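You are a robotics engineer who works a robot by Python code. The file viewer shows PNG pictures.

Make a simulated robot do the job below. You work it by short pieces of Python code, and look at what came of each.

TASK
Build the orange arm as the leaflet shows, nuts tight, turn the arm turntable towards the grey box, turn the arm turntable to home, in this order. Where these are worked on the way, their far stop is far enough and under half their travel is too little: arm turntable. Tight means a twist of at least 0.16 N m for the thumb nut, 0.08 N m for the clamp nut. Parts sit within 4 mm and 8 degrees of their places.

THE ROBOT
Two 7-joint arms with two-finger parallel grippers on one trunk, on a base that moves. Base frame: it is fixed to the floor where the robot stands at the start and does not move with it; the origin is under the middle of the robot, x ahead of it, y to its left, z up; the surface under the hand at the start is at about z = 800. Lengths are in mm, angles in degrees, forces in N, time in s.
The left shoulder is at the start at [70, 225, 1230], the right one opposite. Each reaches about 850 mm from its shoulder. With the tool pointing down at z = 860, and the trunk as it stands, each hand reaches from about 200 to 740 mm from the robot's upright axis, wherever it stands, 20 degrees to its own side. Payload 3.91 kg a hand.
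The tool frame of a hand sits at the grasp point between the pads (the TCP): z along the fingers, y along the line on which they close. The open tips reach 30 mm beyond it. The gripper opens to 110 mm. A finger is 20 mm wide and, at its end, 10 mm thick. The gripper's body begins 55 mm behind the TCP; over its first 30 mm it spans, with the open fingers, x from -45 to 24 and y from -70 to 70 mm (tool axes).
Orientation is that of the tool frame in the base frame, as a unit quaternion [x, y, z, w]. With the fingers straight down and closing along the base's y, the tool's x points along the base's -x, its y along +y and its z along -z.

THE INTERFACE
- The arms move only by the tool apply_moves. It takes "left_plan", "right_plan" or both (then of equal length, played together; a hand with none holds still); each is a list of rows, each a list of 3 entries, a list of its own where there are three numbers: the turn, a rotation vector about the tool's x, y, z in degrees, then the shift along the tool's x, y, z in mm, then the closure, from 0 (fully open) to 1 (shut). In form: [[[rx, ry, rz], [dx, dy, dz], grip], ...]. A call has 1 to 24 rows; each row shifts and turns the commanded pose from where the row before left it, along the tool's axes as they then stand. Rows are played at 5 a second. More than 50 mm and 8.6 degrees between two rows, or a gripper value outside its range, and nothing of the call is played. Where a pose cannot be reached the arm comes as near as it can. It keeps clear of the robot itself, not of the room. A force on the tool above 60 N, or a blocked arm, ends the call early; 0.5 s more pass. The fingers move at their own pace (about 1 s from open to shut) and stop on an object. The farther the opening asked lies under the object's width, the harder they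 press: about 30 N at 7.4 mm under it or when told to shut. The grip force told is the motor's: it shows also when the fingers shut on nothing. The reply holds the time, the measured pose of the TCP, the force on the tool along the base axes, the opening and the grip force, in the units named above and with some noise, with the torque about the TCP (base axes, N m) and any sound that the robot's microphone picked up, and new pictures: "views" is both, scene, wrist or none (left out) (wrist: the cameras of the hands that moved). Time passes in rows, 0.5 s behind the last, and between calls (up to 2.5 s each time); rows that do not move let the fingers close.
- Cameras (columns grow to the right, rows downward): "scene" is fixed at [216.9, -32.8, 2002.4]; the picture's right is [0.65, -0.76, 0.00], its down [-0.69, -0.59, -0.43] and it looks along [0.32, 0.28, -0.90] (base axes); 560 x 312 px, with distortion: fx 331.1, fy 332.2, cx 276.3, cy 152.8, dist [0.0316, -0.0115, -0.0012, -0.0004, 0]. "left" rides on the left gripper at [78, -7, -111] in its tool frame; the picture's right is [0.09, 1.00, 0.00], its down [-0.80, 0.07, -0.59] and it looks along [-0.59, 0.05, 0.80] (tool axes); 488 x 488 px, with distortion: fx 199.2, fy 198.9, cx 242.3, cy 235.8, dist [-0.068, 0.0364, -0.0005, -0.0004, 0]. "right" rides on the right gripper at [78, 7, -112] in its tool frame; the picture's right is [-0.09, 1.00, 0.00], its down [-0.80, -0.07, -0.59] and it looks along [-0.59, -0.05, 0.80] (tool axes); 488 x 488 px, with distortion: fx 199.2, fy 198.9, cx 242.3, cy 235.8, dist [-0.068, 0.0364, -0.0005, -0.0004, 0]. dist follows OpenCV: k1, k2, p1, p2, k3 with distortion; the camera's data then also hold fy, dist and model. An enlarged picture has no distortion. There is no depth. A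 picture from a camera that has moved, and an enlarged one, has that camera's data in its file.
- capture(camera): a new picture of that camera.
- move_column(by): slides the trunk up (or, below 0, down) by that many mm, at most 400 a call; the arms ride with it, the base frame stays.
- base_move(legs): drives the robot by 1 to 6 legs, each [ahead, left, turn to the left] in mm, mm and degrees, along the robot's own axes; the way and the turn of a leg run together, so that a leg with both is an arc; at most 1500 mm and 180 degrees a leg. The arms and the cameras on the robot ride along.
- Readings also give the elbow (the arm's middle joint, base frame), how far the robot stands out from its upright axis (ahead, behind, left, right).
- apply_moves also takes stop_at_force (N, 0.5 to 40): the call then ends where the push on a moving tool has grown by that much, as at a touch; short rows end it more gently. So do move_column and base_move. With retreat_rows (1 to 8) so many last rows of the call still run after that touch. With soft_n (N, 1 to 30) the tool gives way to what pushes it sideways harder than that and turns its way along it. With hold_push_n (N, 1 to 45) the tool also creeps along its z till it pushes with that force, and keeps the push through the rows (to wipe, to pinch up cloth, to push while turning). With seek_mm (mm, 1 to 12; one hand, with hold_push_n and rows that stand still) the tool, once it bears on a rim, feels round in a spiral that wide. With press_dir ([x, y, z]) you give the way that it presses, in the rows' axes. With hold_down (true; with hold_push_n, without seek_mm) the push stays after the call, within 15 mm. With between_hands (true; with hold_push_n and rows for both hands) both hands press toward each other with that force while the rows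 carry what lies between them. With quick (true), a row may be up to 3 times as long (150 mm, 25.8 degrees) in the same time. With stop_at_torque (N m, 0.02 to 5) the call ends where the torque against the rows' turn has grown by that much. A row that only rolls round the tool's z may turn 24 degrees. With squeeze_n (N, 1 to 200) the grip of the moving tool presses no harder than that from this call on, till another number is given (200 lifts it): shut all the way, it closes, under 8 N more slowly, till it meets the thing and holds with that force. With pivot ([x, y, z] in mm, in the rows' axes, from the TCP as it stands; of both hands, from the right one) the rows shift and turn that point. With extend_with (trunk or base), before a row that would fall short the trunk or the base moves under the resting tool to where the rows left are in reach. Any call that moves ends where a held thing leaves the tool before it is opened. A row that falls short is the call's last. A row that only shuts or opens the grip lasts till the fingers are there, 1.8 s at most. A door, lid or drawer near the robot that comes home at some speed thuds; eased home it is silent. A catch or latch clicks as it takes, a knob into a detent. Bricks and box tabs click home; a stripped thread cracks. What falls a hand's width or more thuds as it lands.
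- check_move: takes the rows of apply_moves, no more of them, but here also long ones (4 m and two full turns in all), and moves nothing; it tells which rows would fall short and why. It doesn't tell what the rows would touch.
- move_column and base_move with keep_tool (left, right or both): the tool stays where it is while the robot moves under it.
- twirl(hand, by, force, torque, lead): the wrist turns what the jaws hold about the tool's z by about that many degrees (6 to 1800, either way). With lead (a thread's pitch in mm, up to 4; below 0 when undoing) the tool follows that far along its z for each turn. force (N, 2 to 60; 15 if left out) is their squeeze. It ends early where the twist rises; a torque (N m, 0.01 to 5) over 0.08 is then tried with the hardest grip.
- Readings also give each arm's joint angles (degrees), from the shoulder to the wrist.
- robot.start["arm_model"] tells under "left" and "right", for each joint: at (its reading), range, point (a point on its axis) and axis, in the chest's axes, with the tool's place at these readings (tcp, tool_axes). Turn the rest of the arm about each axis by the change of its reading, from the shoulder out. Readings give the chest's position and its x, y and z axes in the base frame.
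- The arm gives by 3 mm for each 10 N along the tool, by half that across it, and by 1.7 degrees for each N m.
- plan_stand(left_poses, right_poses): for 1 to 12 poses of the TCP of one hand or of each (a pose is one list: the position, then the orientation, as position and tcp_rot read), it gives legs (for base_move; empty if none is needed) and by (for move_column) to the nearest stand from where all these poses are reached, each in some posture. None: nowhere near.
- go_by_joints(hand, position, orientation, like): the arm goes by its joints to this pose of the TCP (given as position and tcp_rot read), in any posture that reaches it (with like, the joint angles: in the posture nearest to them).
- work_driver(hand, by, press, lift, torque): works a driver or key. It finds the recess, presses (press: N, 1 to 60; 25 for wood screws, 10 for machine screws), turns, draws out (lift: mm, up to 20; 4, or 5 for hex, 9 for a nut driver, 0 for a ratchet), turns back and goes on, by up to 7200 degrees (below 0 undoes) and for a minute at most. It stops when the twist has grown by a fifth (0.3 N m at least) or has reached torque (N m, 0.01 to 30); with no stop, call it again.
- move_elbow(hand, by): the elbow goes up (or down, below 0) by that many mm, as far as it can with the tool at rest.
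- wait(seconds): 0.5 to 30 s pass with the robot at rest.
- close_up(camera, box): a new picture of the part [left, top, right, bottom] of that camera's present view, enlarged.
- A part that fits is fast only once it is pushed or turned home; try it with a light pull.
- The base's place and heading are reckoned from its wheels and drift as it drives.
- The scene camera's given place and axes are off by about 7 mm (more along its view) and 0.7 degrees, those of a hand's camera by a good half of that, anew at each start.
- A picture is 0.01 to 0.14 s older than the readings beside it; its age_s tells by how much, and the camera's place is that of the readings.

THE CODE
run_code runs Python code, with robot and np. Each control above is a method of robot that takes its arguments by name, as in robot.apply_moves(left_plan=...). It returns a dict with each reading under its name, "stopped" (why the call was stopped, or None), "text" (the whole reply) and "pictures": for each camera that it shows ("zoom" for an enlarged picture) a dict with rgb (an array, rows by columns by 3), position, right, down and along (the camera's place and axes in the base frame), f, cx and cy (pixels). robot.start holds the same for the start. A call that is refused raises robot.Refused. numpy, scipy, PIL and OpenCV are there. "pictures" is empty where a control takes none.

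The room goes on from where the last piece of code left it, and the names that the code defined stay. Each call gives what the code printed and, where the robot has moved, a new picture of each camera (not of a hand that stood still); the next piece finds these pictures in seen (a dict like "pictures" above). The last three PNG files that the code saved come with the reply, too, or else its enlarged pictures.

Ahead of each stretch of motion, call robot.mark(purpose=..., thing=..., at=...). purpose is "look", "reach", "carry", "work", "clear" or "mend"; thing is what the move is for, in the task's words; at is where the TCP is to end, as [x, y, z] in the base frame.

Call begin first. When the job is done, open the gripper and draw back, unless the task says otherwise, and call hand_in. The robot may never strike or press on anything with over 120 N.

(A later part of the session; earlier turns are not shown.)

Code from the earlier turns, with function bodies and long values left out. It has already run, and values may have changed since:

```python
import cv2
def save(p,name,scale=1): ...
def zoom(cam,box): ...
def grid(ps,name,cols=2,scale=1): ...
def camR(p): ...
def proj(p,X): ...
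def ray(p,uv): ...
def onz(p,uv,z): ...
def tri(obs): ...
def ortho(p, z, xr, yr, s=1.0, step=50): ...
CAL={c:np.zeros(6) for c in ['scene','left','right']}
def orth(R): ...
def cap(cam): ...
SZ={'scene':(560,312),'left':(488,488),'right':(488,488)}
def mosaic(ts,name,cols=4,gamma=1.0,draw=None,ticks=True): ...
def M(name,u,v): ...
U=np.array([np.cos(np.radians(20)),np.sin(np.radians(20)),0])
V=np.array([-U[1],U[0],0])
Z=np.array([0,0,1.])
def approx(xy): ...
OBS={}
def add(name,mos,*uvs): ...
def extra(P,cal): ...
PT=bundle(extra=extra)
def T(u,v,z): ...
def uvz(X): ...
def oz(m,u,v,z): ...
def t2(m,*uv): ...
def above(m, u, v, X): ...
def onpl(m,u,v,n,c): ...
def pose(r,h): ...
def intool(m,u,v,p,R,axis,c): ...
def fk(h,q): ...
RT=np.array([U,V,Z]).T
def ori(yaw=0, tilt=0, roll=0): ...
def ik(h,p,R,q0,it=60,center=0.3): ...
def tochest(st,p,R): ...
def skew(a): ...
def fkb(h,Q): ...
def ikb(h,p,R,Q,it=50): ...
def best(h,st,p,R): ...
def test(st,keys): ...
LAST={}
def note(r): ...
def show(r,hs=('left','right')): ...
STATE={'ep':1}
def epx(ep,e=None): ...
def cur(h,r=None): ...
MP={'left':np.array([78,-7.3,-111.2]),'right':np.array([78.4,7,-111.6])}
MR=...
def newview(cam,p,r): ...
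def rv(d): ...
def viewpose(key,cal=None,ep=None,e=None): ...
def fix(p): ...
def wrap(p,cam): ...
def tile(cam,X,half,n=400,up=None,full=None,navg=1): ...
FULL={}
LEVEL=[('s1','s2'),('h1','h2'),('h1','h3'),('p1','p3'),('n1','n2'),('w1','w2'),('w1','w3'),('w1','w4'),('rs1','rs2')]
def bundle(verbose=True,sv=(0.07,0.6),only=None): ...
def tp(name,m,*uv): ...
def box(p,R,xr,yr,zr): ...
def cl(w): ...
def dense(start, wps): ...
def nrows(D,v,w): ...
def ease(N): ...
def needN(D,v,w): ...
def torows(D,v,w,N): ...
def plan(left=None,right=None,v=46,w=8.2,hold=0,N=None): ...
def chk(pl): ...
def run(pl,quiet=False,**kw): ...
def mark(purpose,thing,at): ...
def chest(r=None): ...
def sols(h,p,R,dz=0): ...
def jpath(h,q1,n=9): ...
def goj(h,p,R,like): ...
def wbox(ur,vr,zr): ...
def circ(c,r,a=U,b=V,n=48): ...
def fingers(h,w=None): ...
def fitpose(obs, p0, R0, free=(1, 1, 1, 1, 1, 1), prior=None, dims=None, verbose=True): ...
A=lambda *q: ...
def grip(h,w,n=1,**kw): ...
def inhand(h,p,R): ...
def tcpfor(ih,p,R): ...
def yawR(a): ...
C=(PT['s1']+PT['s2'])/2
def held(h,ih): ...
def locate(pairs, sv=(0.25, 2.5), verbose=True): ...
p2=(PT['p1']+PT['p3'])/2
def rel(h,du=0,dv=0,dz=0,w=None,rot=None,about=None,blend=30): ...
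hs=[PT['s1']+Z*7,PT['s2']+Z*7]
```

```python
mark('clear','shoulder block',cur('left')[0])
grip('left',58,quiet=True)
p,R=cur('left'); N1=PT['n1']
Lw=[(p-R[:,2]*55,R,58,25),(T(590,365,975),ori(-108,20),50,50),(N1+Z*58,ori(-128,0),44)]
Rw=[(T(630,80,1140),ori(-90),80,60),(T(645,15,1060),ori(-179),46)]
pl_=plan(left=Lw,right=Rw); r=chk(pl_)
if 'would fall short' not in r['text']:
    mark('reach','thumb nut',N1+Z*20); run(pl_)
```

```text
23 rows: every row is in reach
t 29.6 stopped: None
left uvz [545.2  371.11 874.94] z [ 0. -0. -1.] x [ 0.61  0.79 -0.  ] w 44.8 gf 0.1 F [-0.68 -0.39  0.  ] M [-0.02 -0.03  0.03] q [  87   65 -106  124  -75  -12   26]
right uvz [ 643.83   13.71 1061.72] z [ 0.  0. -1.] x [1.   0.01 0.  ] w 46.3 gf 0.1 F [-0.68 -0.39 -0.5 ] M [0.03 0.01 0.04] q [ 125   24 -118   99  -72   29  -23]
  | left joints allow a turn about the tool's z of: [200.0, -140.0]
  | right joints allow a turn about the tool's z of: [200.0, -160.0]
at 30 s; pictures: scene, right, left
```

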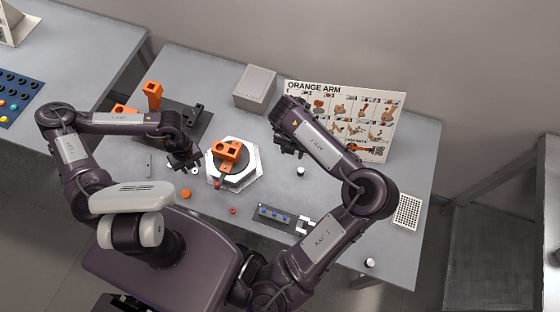

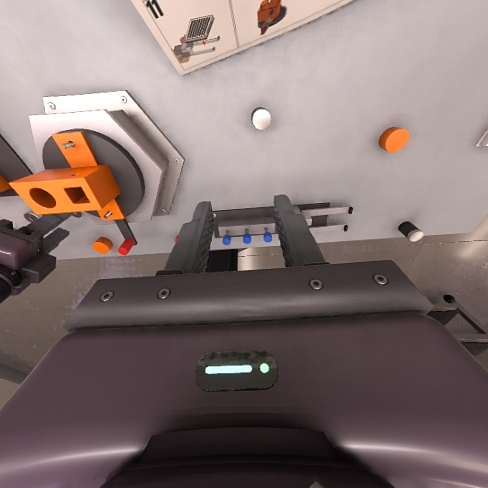

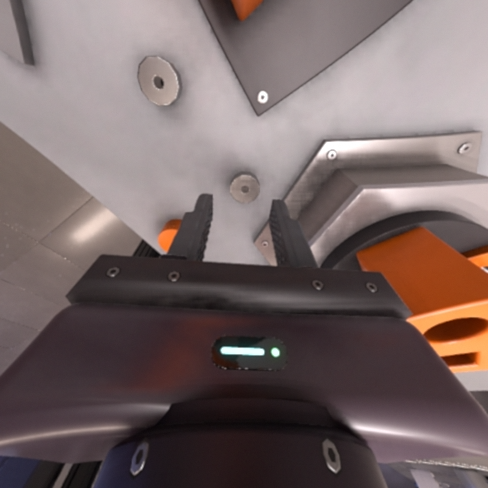

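```python
from scipy import ndimage as ndi
cc=(PT['h1']+PT['h3'])/2
for k,j in (('h4','h1'),('h5','h2'),('h6','h3')): PT[k]=2*np.r_[C[:2],PT['h1'][2]]-PT[j]
PT['rs3']=T(803.9,669.3,809.6); PT['rs4']=T(453.5,-149,809.3)
SCREWS=['h1','h2','h3','h4','h5','h6','rs1','rs2','rs3','rs4']
def rect(t,X,half,s=16,a=U,b=V):
    n=int(2*half*s)+1; g=half-np.arange(n)/s; AA,BB=np.meshgrid(g,g,indexing='ij')
    Pw=X+AA[...,None]*a+BB[...,None]*b; uv=proj(fix(t),Pw.reshape(-1,3)).astype(np.float32)
    return cv2.remap(t['rgb'],uv[:,0].reshape(n,n),uv[:,1].reshape(n,n),cv2.INTER_CUBIC),Pw
def visible(cam,X,m=6):
    k=(cam,LAST['r']['time_s'])
    if k not in FULL: FULL[k]=cap(cam)
    f=fix(FULL[k]); Y=camR(f)@(X-f['position'])
    if Y[2]<20 or np.hypot(Y[0],Y[1])/Y[2]>1.7: return False
    u,v=proj(f,X)[0]; W,H=SZ[cam]
    if not(m<u<W-m and m<v<H-m): return False
    return cam=='scene' or v<252 or (v<295 and (u<55 or u>435))
def findscrew(cam,k,half=9):
    t=tile(cam,PT[k],half+3,n=300,up=U); im,Pw=rect(t,PT[k],half); g=np.log(im.astype(np.float32).mean(2)+12); s=16
    yy,xx=np.mgrid[-56:57,-56:57]; rr=np.hypot(xx,yy)/s; th=np.arctan2(yy,xx)
    disc=(rr<1.25).astype(np.float32); D=cv2.filter2D(g,-1,disc/disc.sum()); S=[]
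    for q in range(6):
        ring=((rr>1.8)&(rr<2.7)&(np.floor((th+np.pi)/(np.pi/3)).clip(0,5)==q)).astype(np.float32); S.append(cv2.filter2D(g,-1,ring/ring.sum())-D)
    S=np.array(S); sc=.5*S.min(0)+.5*S.mean(0); sc[:40]=sc[-40:]=0; sc[:,:40]=sc[:,-40:]=0
    i,j=np.unravel_index(sc.argmax(),sc.shape)
    for it in range(3):
        y0,x0=np.mgrid[:g.shape[0],:g.shape[1]]; m=np.hypot(y0-i,x0-j)<2.1*s; lo=np.percentile(g[m],15); hi=np.percentile(g[m],80)
        wgt=np.clip(((lo+hi)/2-g)/(hi-lo+1e-6)*4+.5,0,1)*m; i,j=(wgt*y0).sum()/wgt.sum(),(wgt*x0).sum()/wgt.sum()
    X=PT[k]+(half-i/s)*U+(half-j/s)*V
    return t,proj(fix(t),X)[0],float(sc.max()),X
def autoloc(cam,names=None,thr=.3,skip=(),name=None,extra=[],keep=True):
    pairs=[];ts=[]
    for k in names or SCREWS:
        if k in skip or not visible(cam,PT[k]): continue
        t,uv,sc,X=findscrew(cam,k); ok=sc>thr
        print(' ',k,'score %.2f'%sc,uvz(X-PT[k])[:2],'' if ok else 'no')
        t2=dict(t); im=t['rgb'].copy(); cv2.drawMarker(im,tuple(int(round(a)) for a in uv),(0,255,0) if ok else (255,0,0),0,10,1); cv2.putText(im,k,(5,290),0,.7,(255,255,0),2); t2['rgb']=im; ts.append(t2)
        if ok:
            p={a:b for a,b in t.items() if a!='rgb'}; pairs.append((PT[k],(p,uv)))
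            if keep: OBS[k]=[o for o in OBS.get(k,[]) if o[0]['key']!=p['key']]+[(p,uv)]
    if name and ts: mosaic(ts,name,5,ticks=False)
    if len(pairs)+len(extra)>=2 and cam!='scene': locate(pairs+extra)
    return pairs
autoloc('left',name='a1'); autoloc('right',name='a2')
mosaic([tile('left',PT['n1'],22,n=533,up=U),tile('left',PT['n2'],22,n=533,up=U),tile('right',PT['s1'],15,n=533,up=U),tile('right',PT['s2'],15,n=533,up=U),tile('right',PT['p1']-40*V,60,n=533,up=U),tile('right',T(680,-17,835),25,n=533,up=U)],'a3',3)
```

```text
h3 score 0.03 [-6.45 -5.1 ] no
  h4 score 0.71 [3.11 1.94] 
  h5 score 0.64 [3.14 1.82] 
  h6 score 0.76 [3.21 2.37] 
  rs2 score 0.69 [3.34 1.82] 
view shift uvz [-2.95 -1.5   0.08] rot [-0.12  0.1   0.05] res [0.1  0.09 0.11 0.1 ]
  h1 score 0.69 [ 2.79 -0.05] 
  h2 score 0.76 [ 2.98 -0.33] 
  h3 score 0.86 [ 3.47 -0.21] 
  h4 score 0.84 [3.16 0.35] 
  h5 score 0.00 [-3.81  1.3 ] no
  h6 score 0.34 [5.09 2.03] 
  rs1 score 0.23 [ 6.25 -5.25] no
  rs2 score 0.15 [ 4.72 -6.48] no
  rs4 score 0.04 [-5.5  -1.96] no
view shift uvz [-0.34  2.61  0.54] rot [-0.32  0.24  0.44] res [0.97 0.37 0.29 0.93 1.48]
at 30 s; pictures: a1.png, a2.png, a3.png
```

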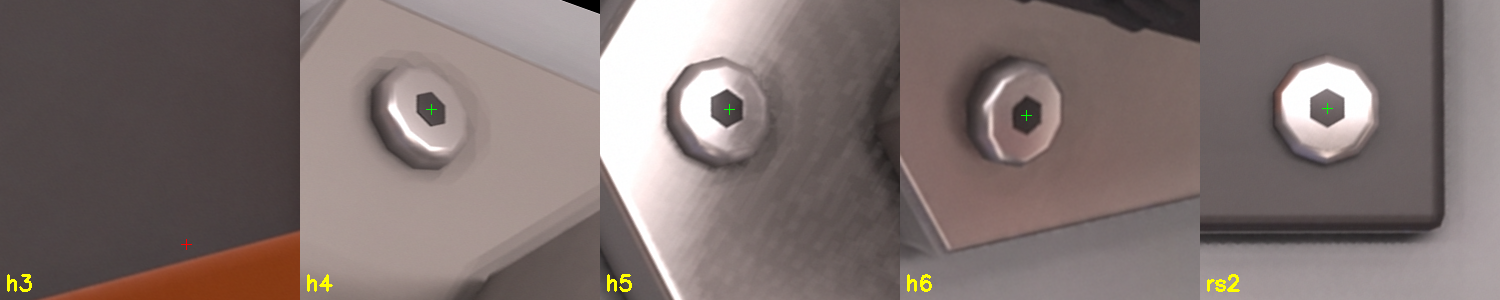

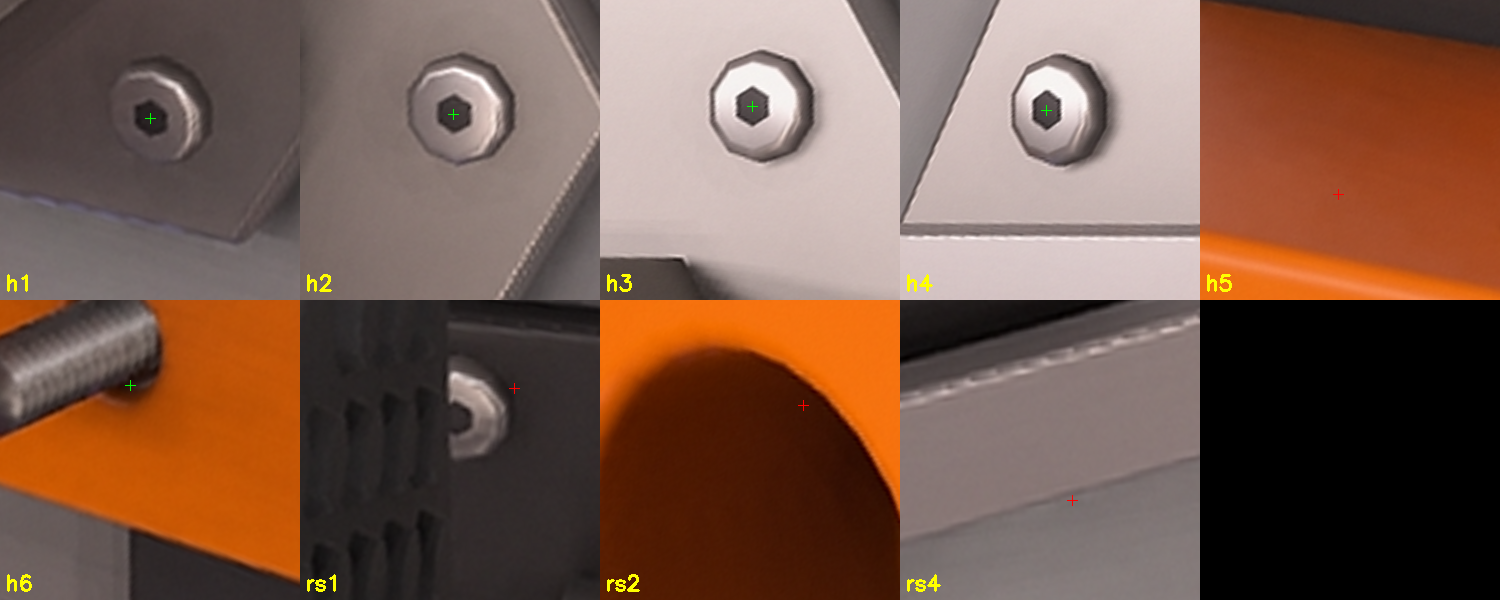

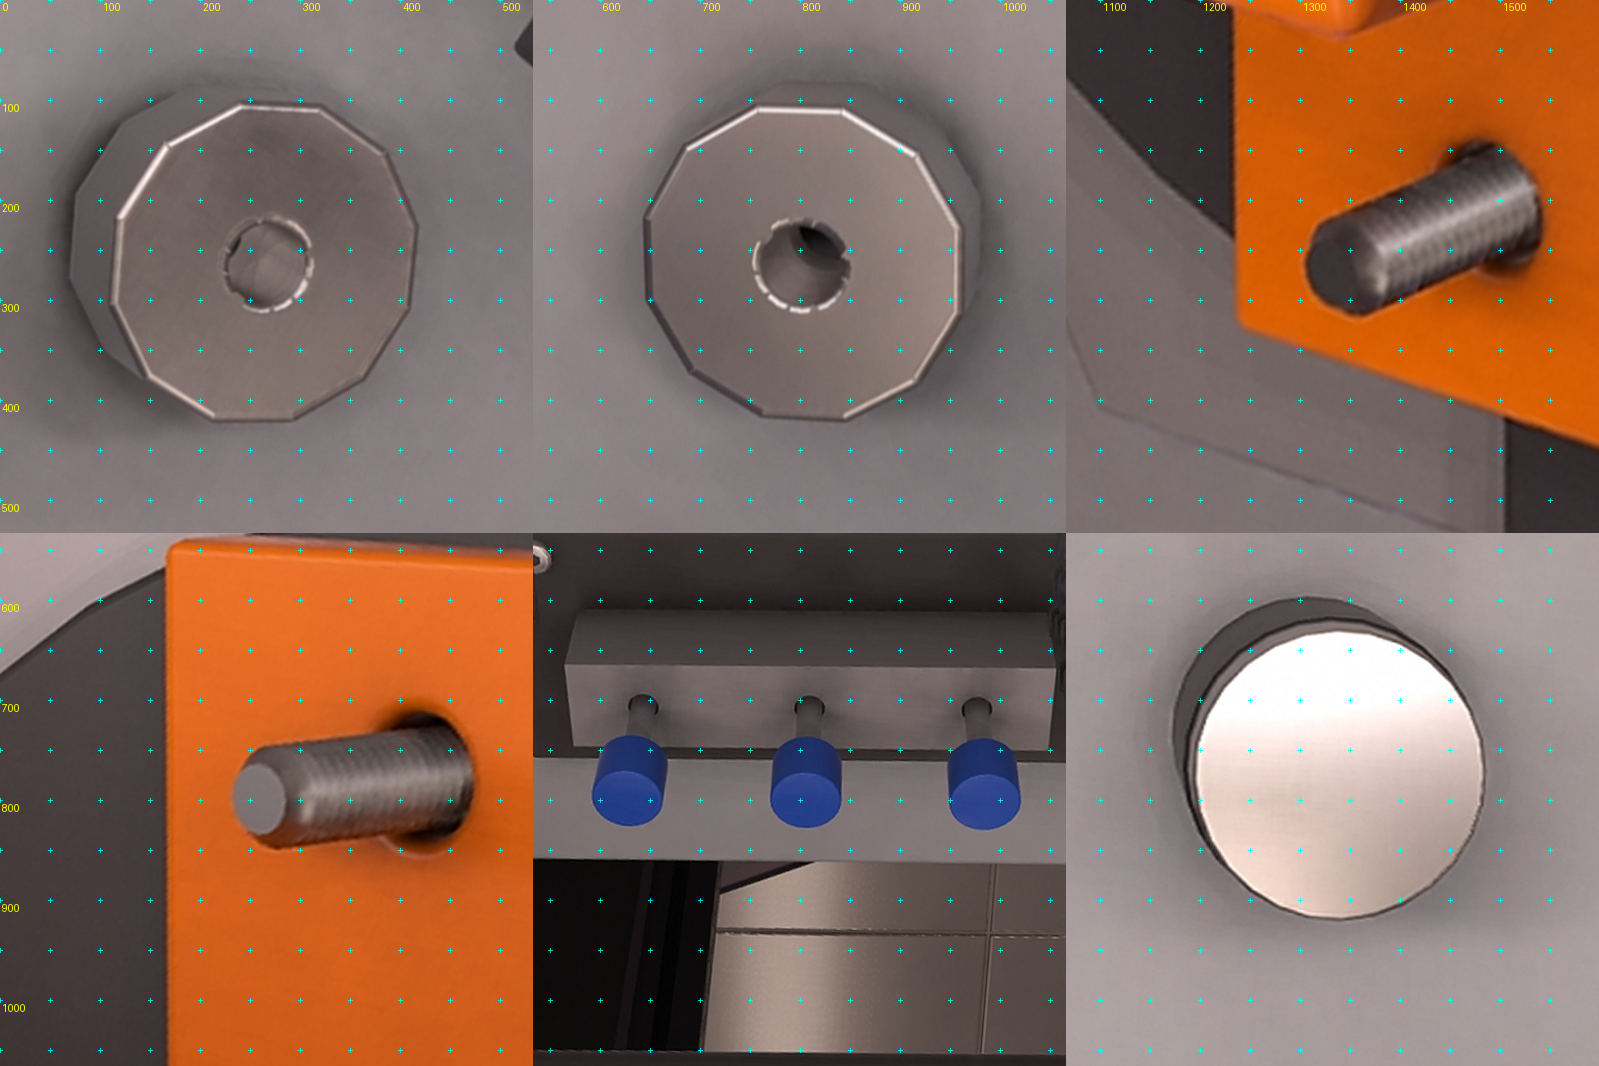

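```python
kR=cap('right')['key']; OBS['h6']=[o for o in OBS['h6'] if o[0]['key']!=kR]
add('n1','a3',(266,264)); add('n2','a3',(801,265)); add('s1','a3',(1334,268)); add('s2','a3',(259,798)); add('p1','a3',(627,798)); add('p3','a3',(985,801))
for k in ['ua1','ua2','ua3','ua4']: OBS.pop(k,None)
LEVEL+= [('h1','h4')]
autoloc('scene',thr=.45,name='a1')
bundle(sv=(0.15,1.5))
for nm,vs in [('n1',[(241,104),(322,107),(388,153),(418,227),(409,307),(364,378),(294,420),(213,420),(145,377),(110,302),(118,217),(165,145)]),('n2',[(757,105),(843,108),(918,153),(962,229),(961,311),(917,382),(844,421),(761,417),(690,372),(646,300),(644,217),(686,147)])]:
    P=np.array([uvz(oz('a3',*q,PT[nm][2])) for q in vs])[:,:2]; c=P.mean(0); a=np.degrees(np.arctan2(*(P-c).T[::-1]))
    print(nm,c,'R',np.linalg.norm(P-c,axis=1).mean(),'flat normal',(np.degrees(np.angle(np.exp(12j*np.radians(a-15)).mean()))/12))
print('nut bottom',uvz(above('a3',69,277,oz('a3',110,302,PT['n1'][2]))))
```

```text
h1 score 1.03 [0.13 0.08] 
  h2 score 1.10 [-0.11  0.02] 
  h3 score 0.94 [0.22 0.2 ] 
  h4 score 0.17 [-6.22 -6.57] no
  h5 score 0.92 [0.33 0.24] 
  h6 score 1.18 [-0.33  0.36] 
  rs1 score 0.99 [-0.08  0.07] 
  rs2 score 0.14 [ 6.89 -7.01] no
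  rs3 score 0.02 [-7.09  6.52] no
  rs4 score 0.50 [-6.83 -1.9 ] 
mode tcp cost 18.1
scene [ 0.33 -0.08  0.38 -2.21 -3.65 -1.67]
left [-0.26  0.22 -0.26 -0.1   1.62  0.56]
right [-0.23 -0.06  0.26 -0.93 -0.28  4.83]
ep 1 [-0.01  0.    0.12 -1.38 -1.46 -0.04]
('scene',) [ 0.04 -0.01  0.04 -0.31 -0.51 -0.08]
('left', 0) [-0.08  0.02 -0.02 -0.12  0.38 -0.24]
('right', 0) [ 0.    0.03  0.   -0.38  0.03 -0.4 ]
('left', 1) [ 0.02  0.06 -0.05 -0.02 -0.28  0.23]
('right', 1) [-0.08 -0.07  0.06  0.27  0.17  0.39]
('left', 1) [-0.03  0.   -0.03  0.09  0.66  0.09]
('right', 1) [-0.    0.01  0.04 -0.32 -0.33  0.74]
s1 [573.5  242.85 897.22] [0.14, 0.1, 0.15, 0.14, 0.08, 0.11]
s2 [681.4  243.08 897.23] [0.24, 0.01, 0.06, 0.12, 0.09, 0.12]
hd [503.5  242.56 901.62] [0.1, 0.06, 0.03, 0.06, 0.01]
rn [453.55 170.46 816.17] [0.09, 0.04, 0.07, 0.03, 0.02]
p1 [482.88  57.51 867.02] [0.01, 0.08, 0.09, 0.02, 0.08]
p3 [483.05 -22.5  867.02] [0.13, 0.14, 0.04, 0.02, 0.09]
c2 [ 634.46 -240.77  820.66] [0.09, 0.05, 0.14]
rs1 [509.72  84.63 808.79] [0.07, 0.11, 0.05, 0.1]
h1 [530.44 186.7  811.61] [0.15, 0.01, 0.13, 0.04, 0.06]
h2 [627.66 130.99 811.62] [0.11, 0.14, 0.04, 0.07, 0.12]
h3 [724.46 187.27 811.59] [0.05, 0.07, 0.1]
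m2 [ 442.92 -341.45  841.66] [0.01, 0.01]
n1 [547.62 369.96 816.22] [0.07, 0.03, 0.06, 0.04, 0.01]
n2 [539.84 469.9  816.23] [0.11, 0.02, 0.08, 0.03, 0.03]
bar [508.02 554.66 809.48] [0.06, 0.04, 0.02]
w1 [ 720.24 -404.08  815.56] [0.12, 0.08, 0.09]
w2 [ 718.08 -467.05  815.55] [0.08, 0.06, 0.15, 0.17]
w3 [ 621.28 -400.85  815.55] [0.06, 0.11, 0.08, 0.05]
w4 [ 619.16 -463.82  815.58] [0.11, 0.13, 0.21]
rs2 [596.85 422.9  808.79] [0.05, 0.07, 0.06, 0.05]
s3 [751.56 457.37 903.1 ] [0.18, 0.05, 0.15]
h4 [724.2  299.25 811.63] [0.0, 0.0]
h5 [626.99 354.85 811.83] [0.15, 0.15]
h6 [530.21 298.8  811.41] [0.07, 0.07]
n1 [547.61 369.83] R 13.734390348140566 flat normal -5.615133197163737
n2 [539.82 469.9 ] R 13.785668984718711 flat normal 0.6232949417823636
nut bottom [545.52 383.45 804.79]
at 30 s; pictures: a1.png
```

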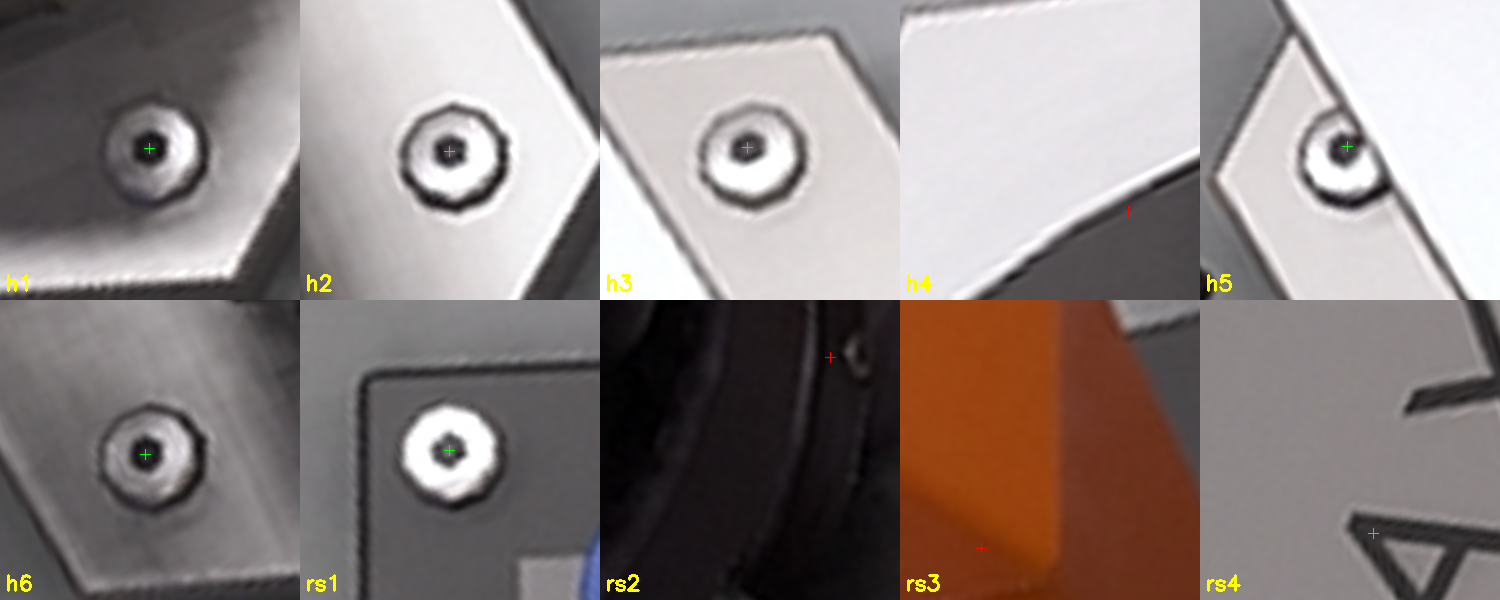

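```python
OBS.pop('rs4',None); SCREWS.remove('rs4')
C=(PT['s1']+PT['s2'])/2
def true(h):
    # tool pose that follows from the localised camera
    key=cap(h)['key']; pc,Rc=viewpose(key); cal=CAL[h]
    R0=rv(cal[:3])@Rc; p0=pc-R0.T@cal[3:]; tR=R0.T@MR[h]; return p0-tR@MP[h],tR
def fingers(h,w=None):
    p,R=true(h); w=w or LAST['r'][h+'_width']
    return box(p,R,(-10,10),(w/2,w/2+10),(3,30))+box(p,R,(-10,10),(-w/2,-w/2-10),(3,30))
ts=[]
for h in ('left','right'):
    p,R=true(h); print(h,uvz(p),uvz(cur(h)[0]))
    ts+=[tile(h,p+R@[0,s*27,20],22,n=600,up=-R[:,2],navg=2) for s in (1,-1)]
mosaic(ts,'a1',2,gamma=.55,draw=fingers('left')+fingers('right'))
```

```text
left [544.62 369.88 875.44] [544.89 370.48 875.07]
right [ 643.39   13.37 1061.02] [ 643.55   13.07 1061.81]
at 30 s; pictures: a1.png
```

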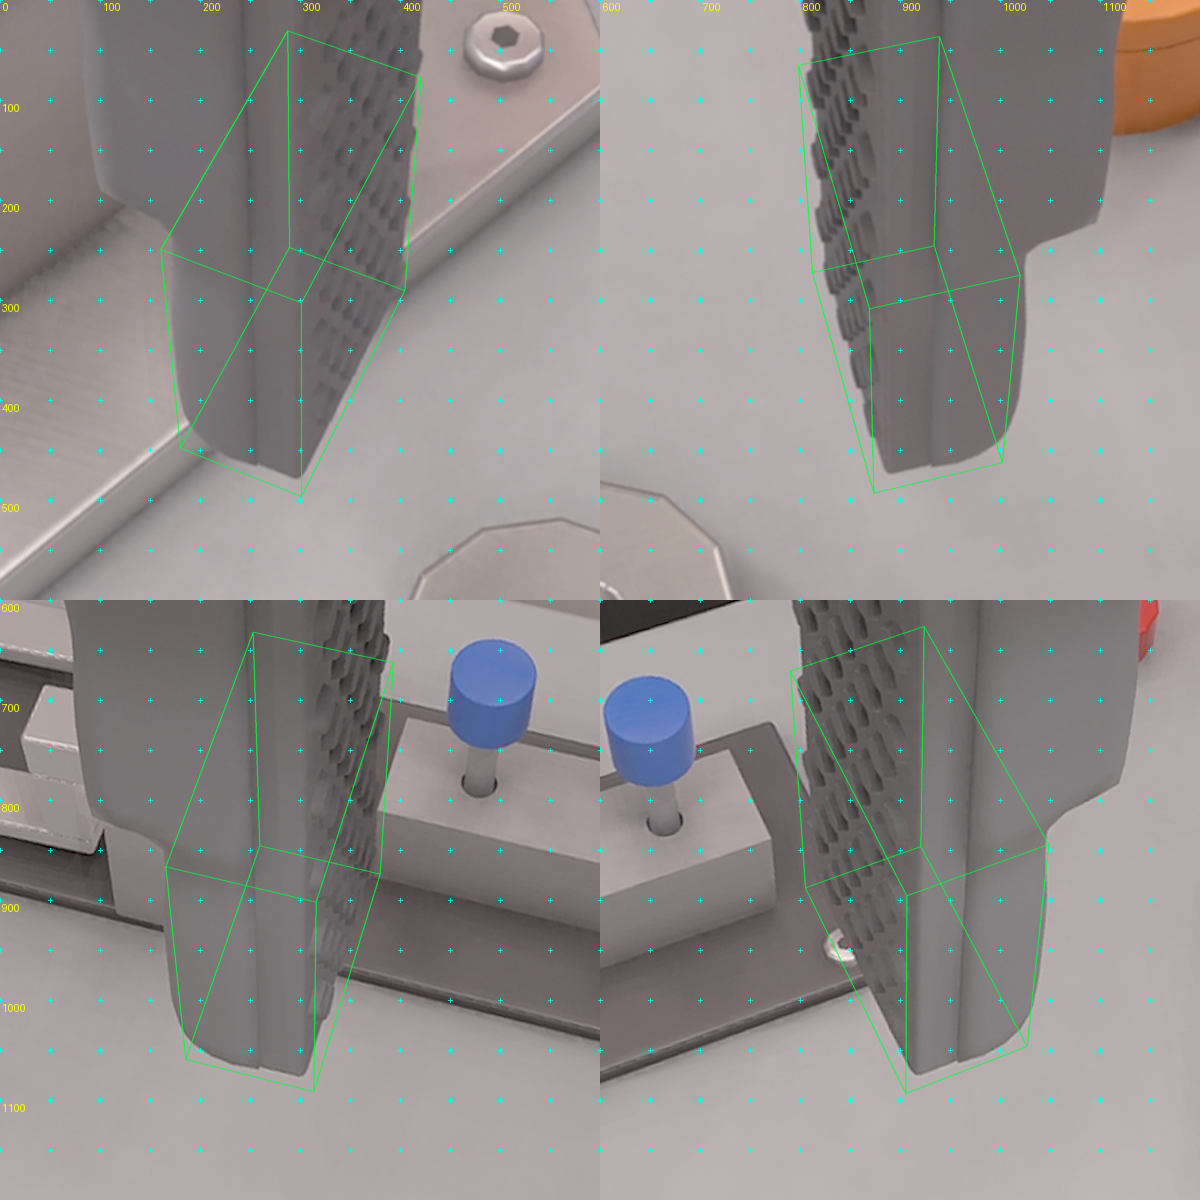

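```python
def reading(h,r=None):
    p,R=pose(r or LAST['r'],h); Re,te=epx(STATE['ep']); return Re@p+te,Re@R
def getfull(cam):
    k=(cam,LAST['r']['time_s'])
    if k not in FULL: FULL[k]=cap(cam)
    return fix(FULL[k])
def true(h):
    pc,Rc=viewpose(getfull(h)['key']); cal=CAL[h]
    R0=rv(cal[:3])@Rc; p0=pc-R0.T@cal[3:]; tR=R0.T@MR[h]; return p0-tR@MP[h],tR
def cur(h,r=None): return true(h) if r is None else reading(h,r)
def addgrip(pl,h,w,n=1):
    for k in pl: pl[k]=pl[k]+[[[0,0,0],[0,0,0],cl(w) if k==h+'_plan' else pl[k][-1][2]]]*n
    return pl
N1=PT['n1']; G=N1+Z*20.7
mark('reach','thumb nut',G)
run(plan(left=[(G+Z*18,ori(-125.6),42,10),(G,ori(-125.6),42)],v=14),stop_at_force=8)
autoloc('left',thr=.45); print(uvz(true('left')[0]))
mosaic([tile('left',N1,35,n=700,up=Z)],'a1',1,gamma=.7,draw=fingers('left')+[circ(N1,13.7)])
```

```text
t 31.5 stopped: None
left uvz [549.26 370.81 836.37] z [-0.  0. -1.] x [0.58 0.81 0.  ] w 42.7 gf 0.0 F [-0.21  0.29  0.2 ] M [-0.01  0.01  0.01] q [  82   62 -107  119  -70  -16   24]
  | left joints allow a turn about the tool's z of: [200.0, -150.0]
  h5 score 0.76 [ 0.79 -0.18] 
  rs2 score 0.70 [ 0.8  -0.19] 
view shift uvz [-0.76  0.18  0.03] rot [0.   0.02 0.  ] res [0.   0.01]
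[548.47 371.   836.41]
at 32 s; pictures: scene, left, a1.png
```

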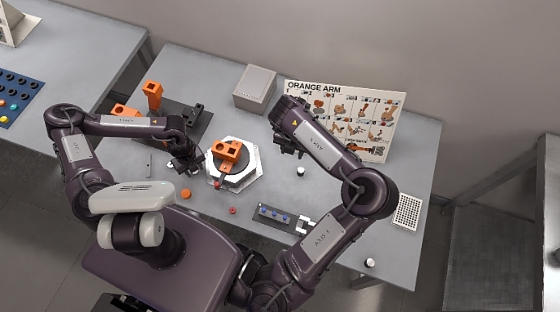

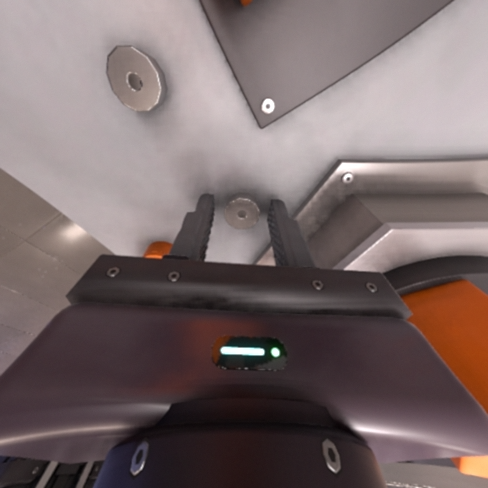

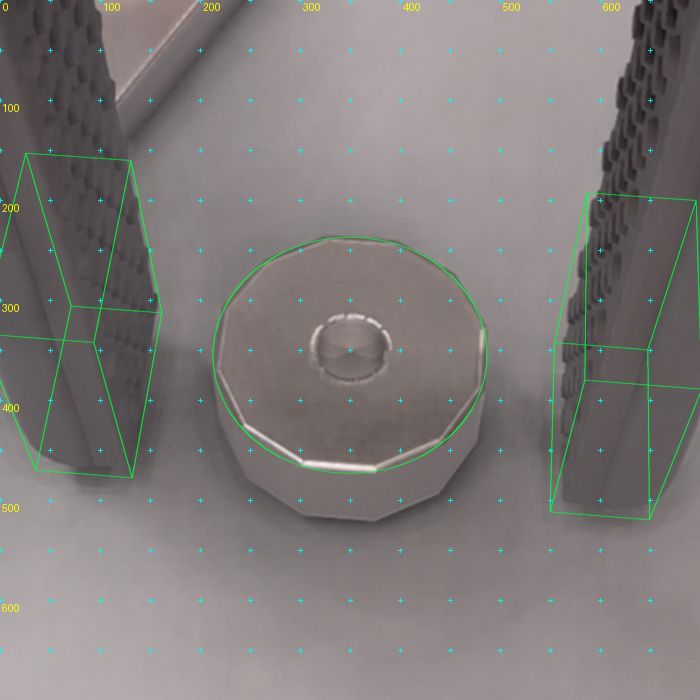

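```python
p,R=true('left'); d=R.T@(N1-p); print(d)
run({'left_plan':[[[0,0,0],[float(d[0]),float(d[1]),0],cl(36)],[[0,0,0],[0,0,0],1.0]]})
autoloc('left',thr=.45); print(uvz(true('left')[0]))
mosaic([tile('left',N1,25,n=700,up=Z)],'a1',1,gamma=.7)
```

```text
[-1.36 -0.04 20.19]
t 32.4 stopped: None
left uvz [547.66 369.05 837.17] z [-0.  0. -1.] x [ 0.58  0.81 -0.  ] w 25.9 gf 30.1 F [ 0.64 -0.87  0.7 ] M [ 0.   -0.02  0.03] q [  82   62 -107  120  -70  -16   25]
  | left joints allow a turn about the tool's z of: [200.0, -150.0]
  h5 score 0.78 [ 0.47 -0.06] 
  rs2 score 0.72 [0.36 0.09] 
view shift uvz [-0.32 -0.12 -0.32] rot [ 0.    0.01 -0.02] res [0.01 0.01]
[547.31 368.94 836.86]
at 32 s; pictures: scene, left, a1.png
```

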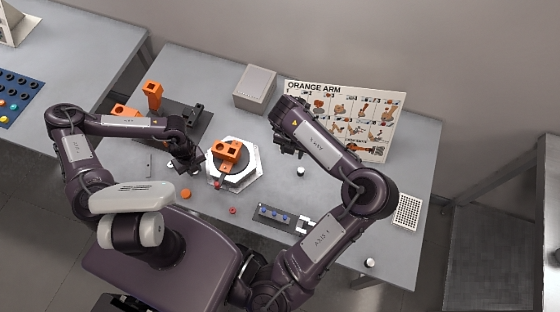

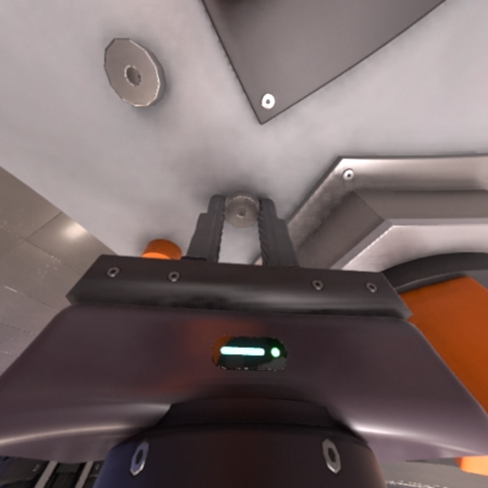

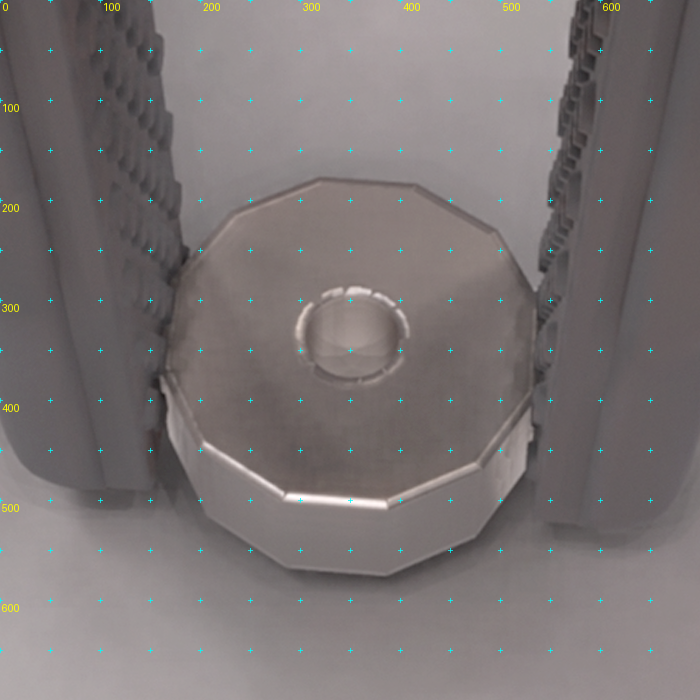

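```python
nt=oz('a1',352,335,816.2); p,R=true('left'); IHn=R.T@(nt-p); print('nut top in tool',IHn)
Rn=ori(-135); S1=PT['s1']
Pn=S1+Z*(12+6)-Rn@IHn
wps=[(p+Z*85,R,None,50),(Pn+T(-4,25,22),ori(-133),None,20),(Pn,Rn)]
pl_=plan(left=wps,v=36); r=chk(pl_)
if 'would fall short' not in r['text']:
    mark('carry','thumb nut',Pn-Z*8); run(pl_)
autoloc('left',thr=.45); autoloc('right',thr=.45); print(uvz(true('left')[0]))
p,R=true('left'); nt=p+R@IHn; print('nut',uvz(nt),'stud',uvz(S1))
mosaic([tile('left',S1+Z*5,28,n=533,up=Z),tile('right',S1+Z*10,28,n=533,up=Z),tile('scene',S1+Z*10,28,n=533,up=Z)],'a1',3,gamma=.7,draw=[circ(nt,13.7),circ(nt-12*Z,13.7),circ(S1,2)])
```

```text
nut top in tool [-0.2  -0.35 20.66]
8 rows: every row is in reach
t 35.1 stopped: None
left uvz [575.14 243.86 934.69] z [ 0.  0. -1.] x [0.71 0.71 0.  ] w 25.9 gf 30.1 F [-0.56  0.21 -0.4 ] M [-0.02  0.02  0.04] q [ 108   35 -116  119  -70    5   42]
  | left joints allow a turn about the tool's z of: [220.0, -130.0]
  h1 score 0.09 [2.62 2.83] no
  h2 score 0.01 [ 2.38 -0.1 ] no
  h3 score 0.28 [-7.04  0.1 ] no
  h5 score 0.26 [-2.51  0.49] no
  h6 score 0.28 [3.67 4.04] no
  h1 score 0.69 [-0.55  0.86] 
  h2 score 0.75 [-0.53  0.79] 
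  h3 score 0.85 [-0.44  0.79] 
  h4 score 0.83 [-0.49  0.96] 
  h5 score 0.00 [7.86 7.34] no
  h6 score 0.14 [ 4.13 -1.56] no
  rs1 score 0.28 [0.72 2.85] no
  rs2 score 0.20 [ 1.47 -4.96] no
view shift uvz [ 0.4  -0.43  0.  ] rot [-0.05 -0.01  0.  ] res [0.03 0.02 0.04 0.03]
[575.14 243.86 934.69]
nut [574.78 244.02 914.03] stud [573.5  242.85 897.22]
at 35 s; pictures: scene, left, a1.png
```

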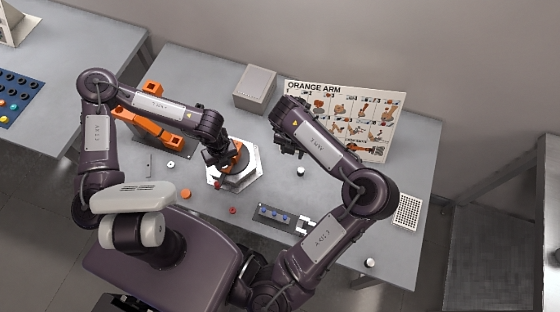

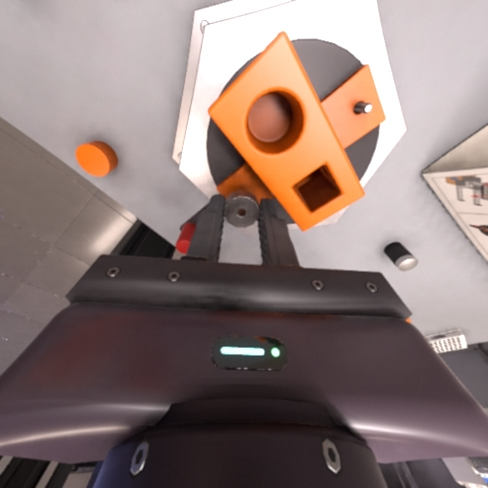

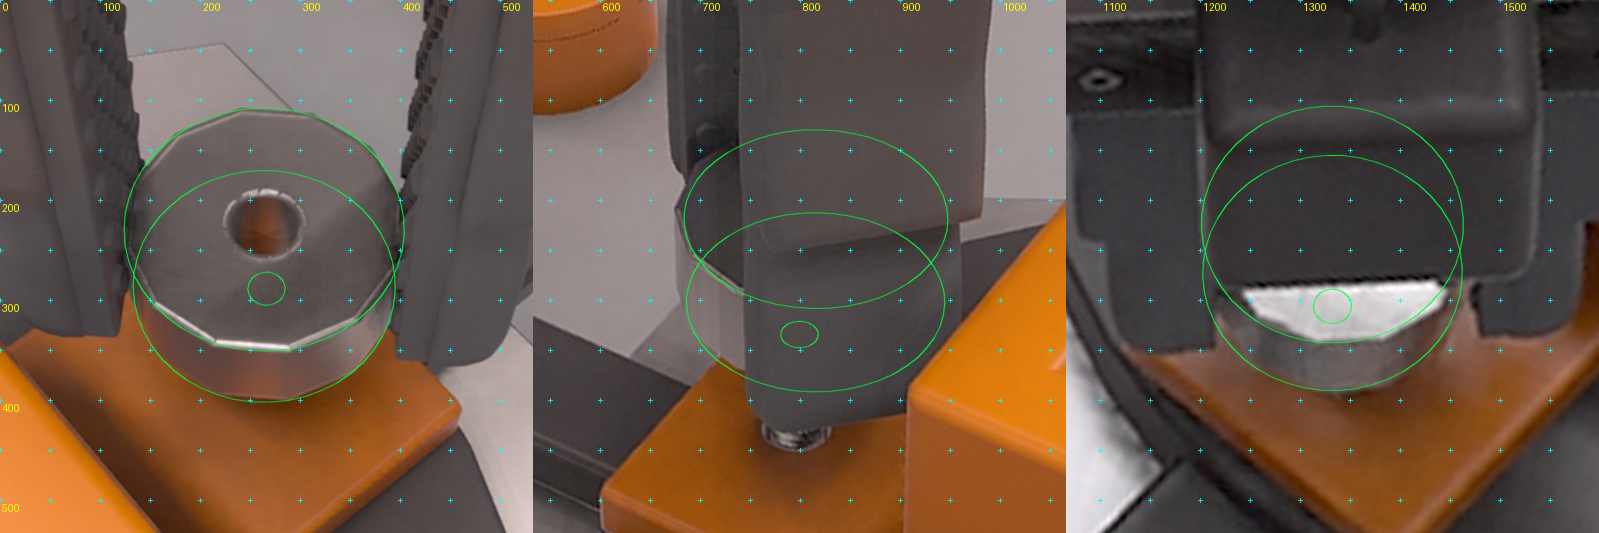

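```python
mosaic([tile(c,X,hf,n=533,up=U) for X,hf in [(T(627.5,234,931),26),(PT['s2'],10)] for c in ('left','right','scene')]+[tile('left',T(627.5,282,931),34,n=533,up=U),tile('left',T(681,-18,841),20,n=533,up=U),tile('right',T(681,-18,841),20,n=533,up=U)],'a1',3,gamma=.9)
```

```text
at 35 s; pictures: a1.png
```

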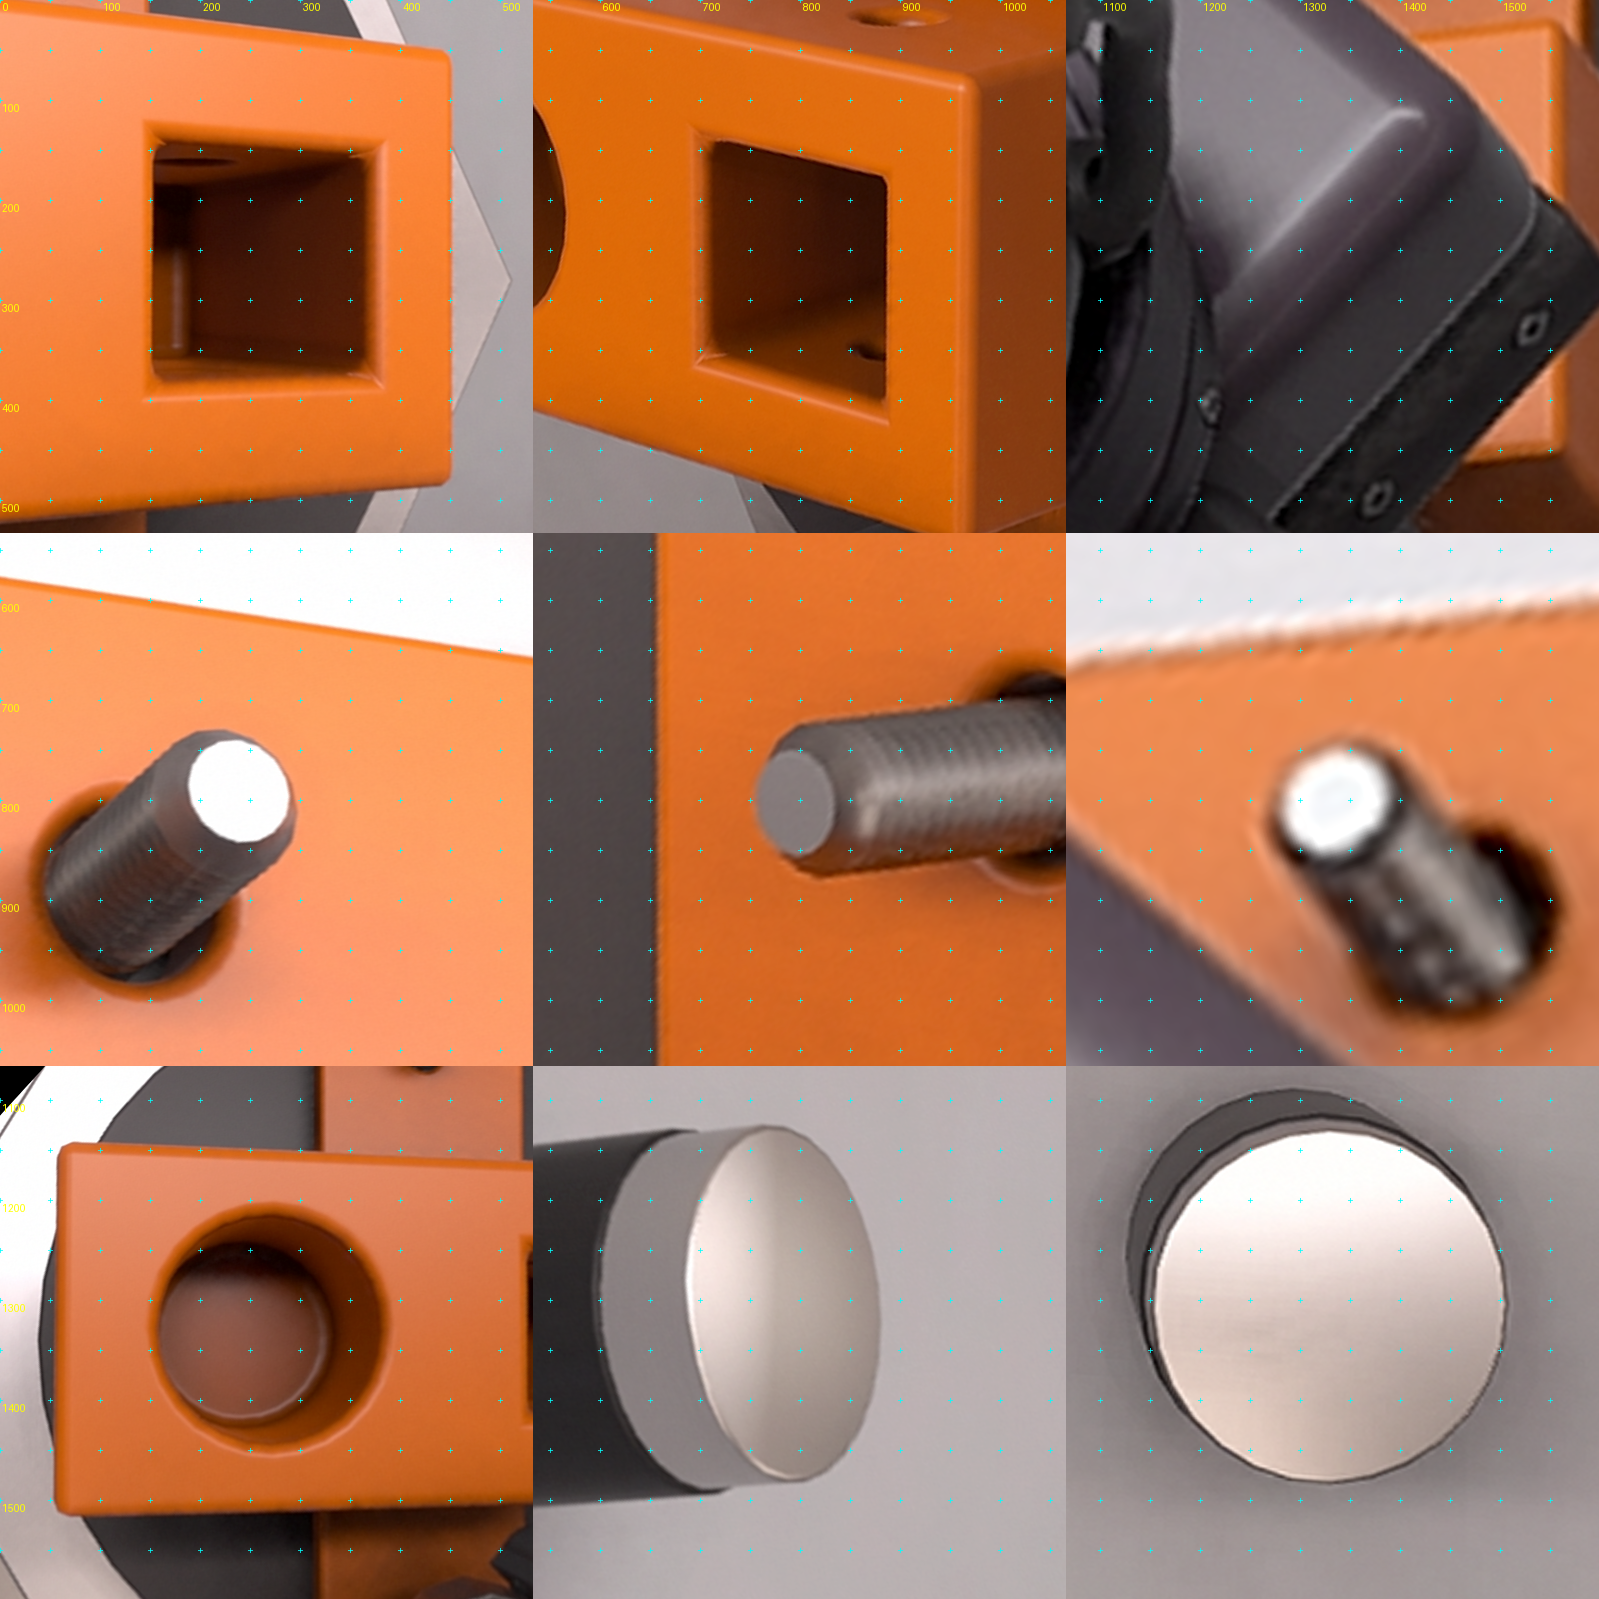

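```python
PT['m1']=oz('a1',1330,1305,PT['m2'][2]); print('m1',uvz(PT['m1']))
locate([(PT['s2'],A(240,791)),(PT['m1'],A(783,1303))],sv=(.12,1.5))
for a_,b_ in [((143,120),(688,124)),((386,140),(890,168)),((387,389),(890,426)),((143,402),(690,369))]: tp('sq','a1',a_,b_)
p,R=true('left'); nt=p+R@IHn; print('nut',uvz(nt),'stud',uvz(S1))
print('round',uvz(oz('a1',270,1329,931.3)),[uvz(oz('a1',*q,931.3)) for q in [(57,1143),(54,1515),(451,50),(452,484)]])
```

```text
m1 [683.11 -17.8  841.66]
view shift uvz [-0.6  -0.53  0.86] rot [-0.09 -0.02  0.08] res [0.07 0.07]
sq                     [640.08 247.13 933.13] [0.14, 0.14]
sq                     [640.13 219.95 933.41] [0.09, 0.09]
sq                     [614.79 219.81 933.33] [0.07, 0.07]
sq                     [614.48 247.11 933.12] [0.14, 0.14]
nut [574.3  243.2  914.97] stud [573.5  242.85 897.22]
round [627.37 280.66 931.3 ] [array([650.23, 307.54, 931.3 ]), array([604.39, 307.51, 931.3 ]), array([650.57, 209.82, 931.3 ]), array([604.24, 209.84, 931.3 ])]
at 35 s; pictures: none, as the robot has not moved
```

```python
run(plan(left=[rel('left',-0.8,-0.35,-3,blend=1),rel('left',-0.8,-0.35,-21)],v=2.5),stop_at_force=4)
def s2look(name='a1',extra=[]):
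    mosaic([tile('left',PT['s2'],10,up=U),tile('left',PT['m1'],20,up=U),tile('left',S1+Z*5,25,up=Z),tile('right',S1,28,up=Z)]+extra,name,4,gamma=.8)
s2look()
```

```text
t 37.4 stopped: stopped in row 9 (left hand): the force on the tool changed by as much as was asked; the commanded pose now lies on the row's line, as far along as the tool got
left uvz [573.74 243.52 923.29] z [ 0.  0. -1.] x [0.71 0.71 0.  ] w 25.0 gf 29.2 F [-0.04  0.76 -0.4 ] M [ 0.04 -0.   -0.04] q [ 106   35 -116  118  -69    3   41]
  | left joints allow a turn about the tool's z of: [220.0, -130.0]
  | stopped in row 9 (left hand): the force on the tool changed by as much as was asked; the commanded pose now lies on the row's line, as far along as the tool got
at 37 s; pictures: scene, left, a1.png
```

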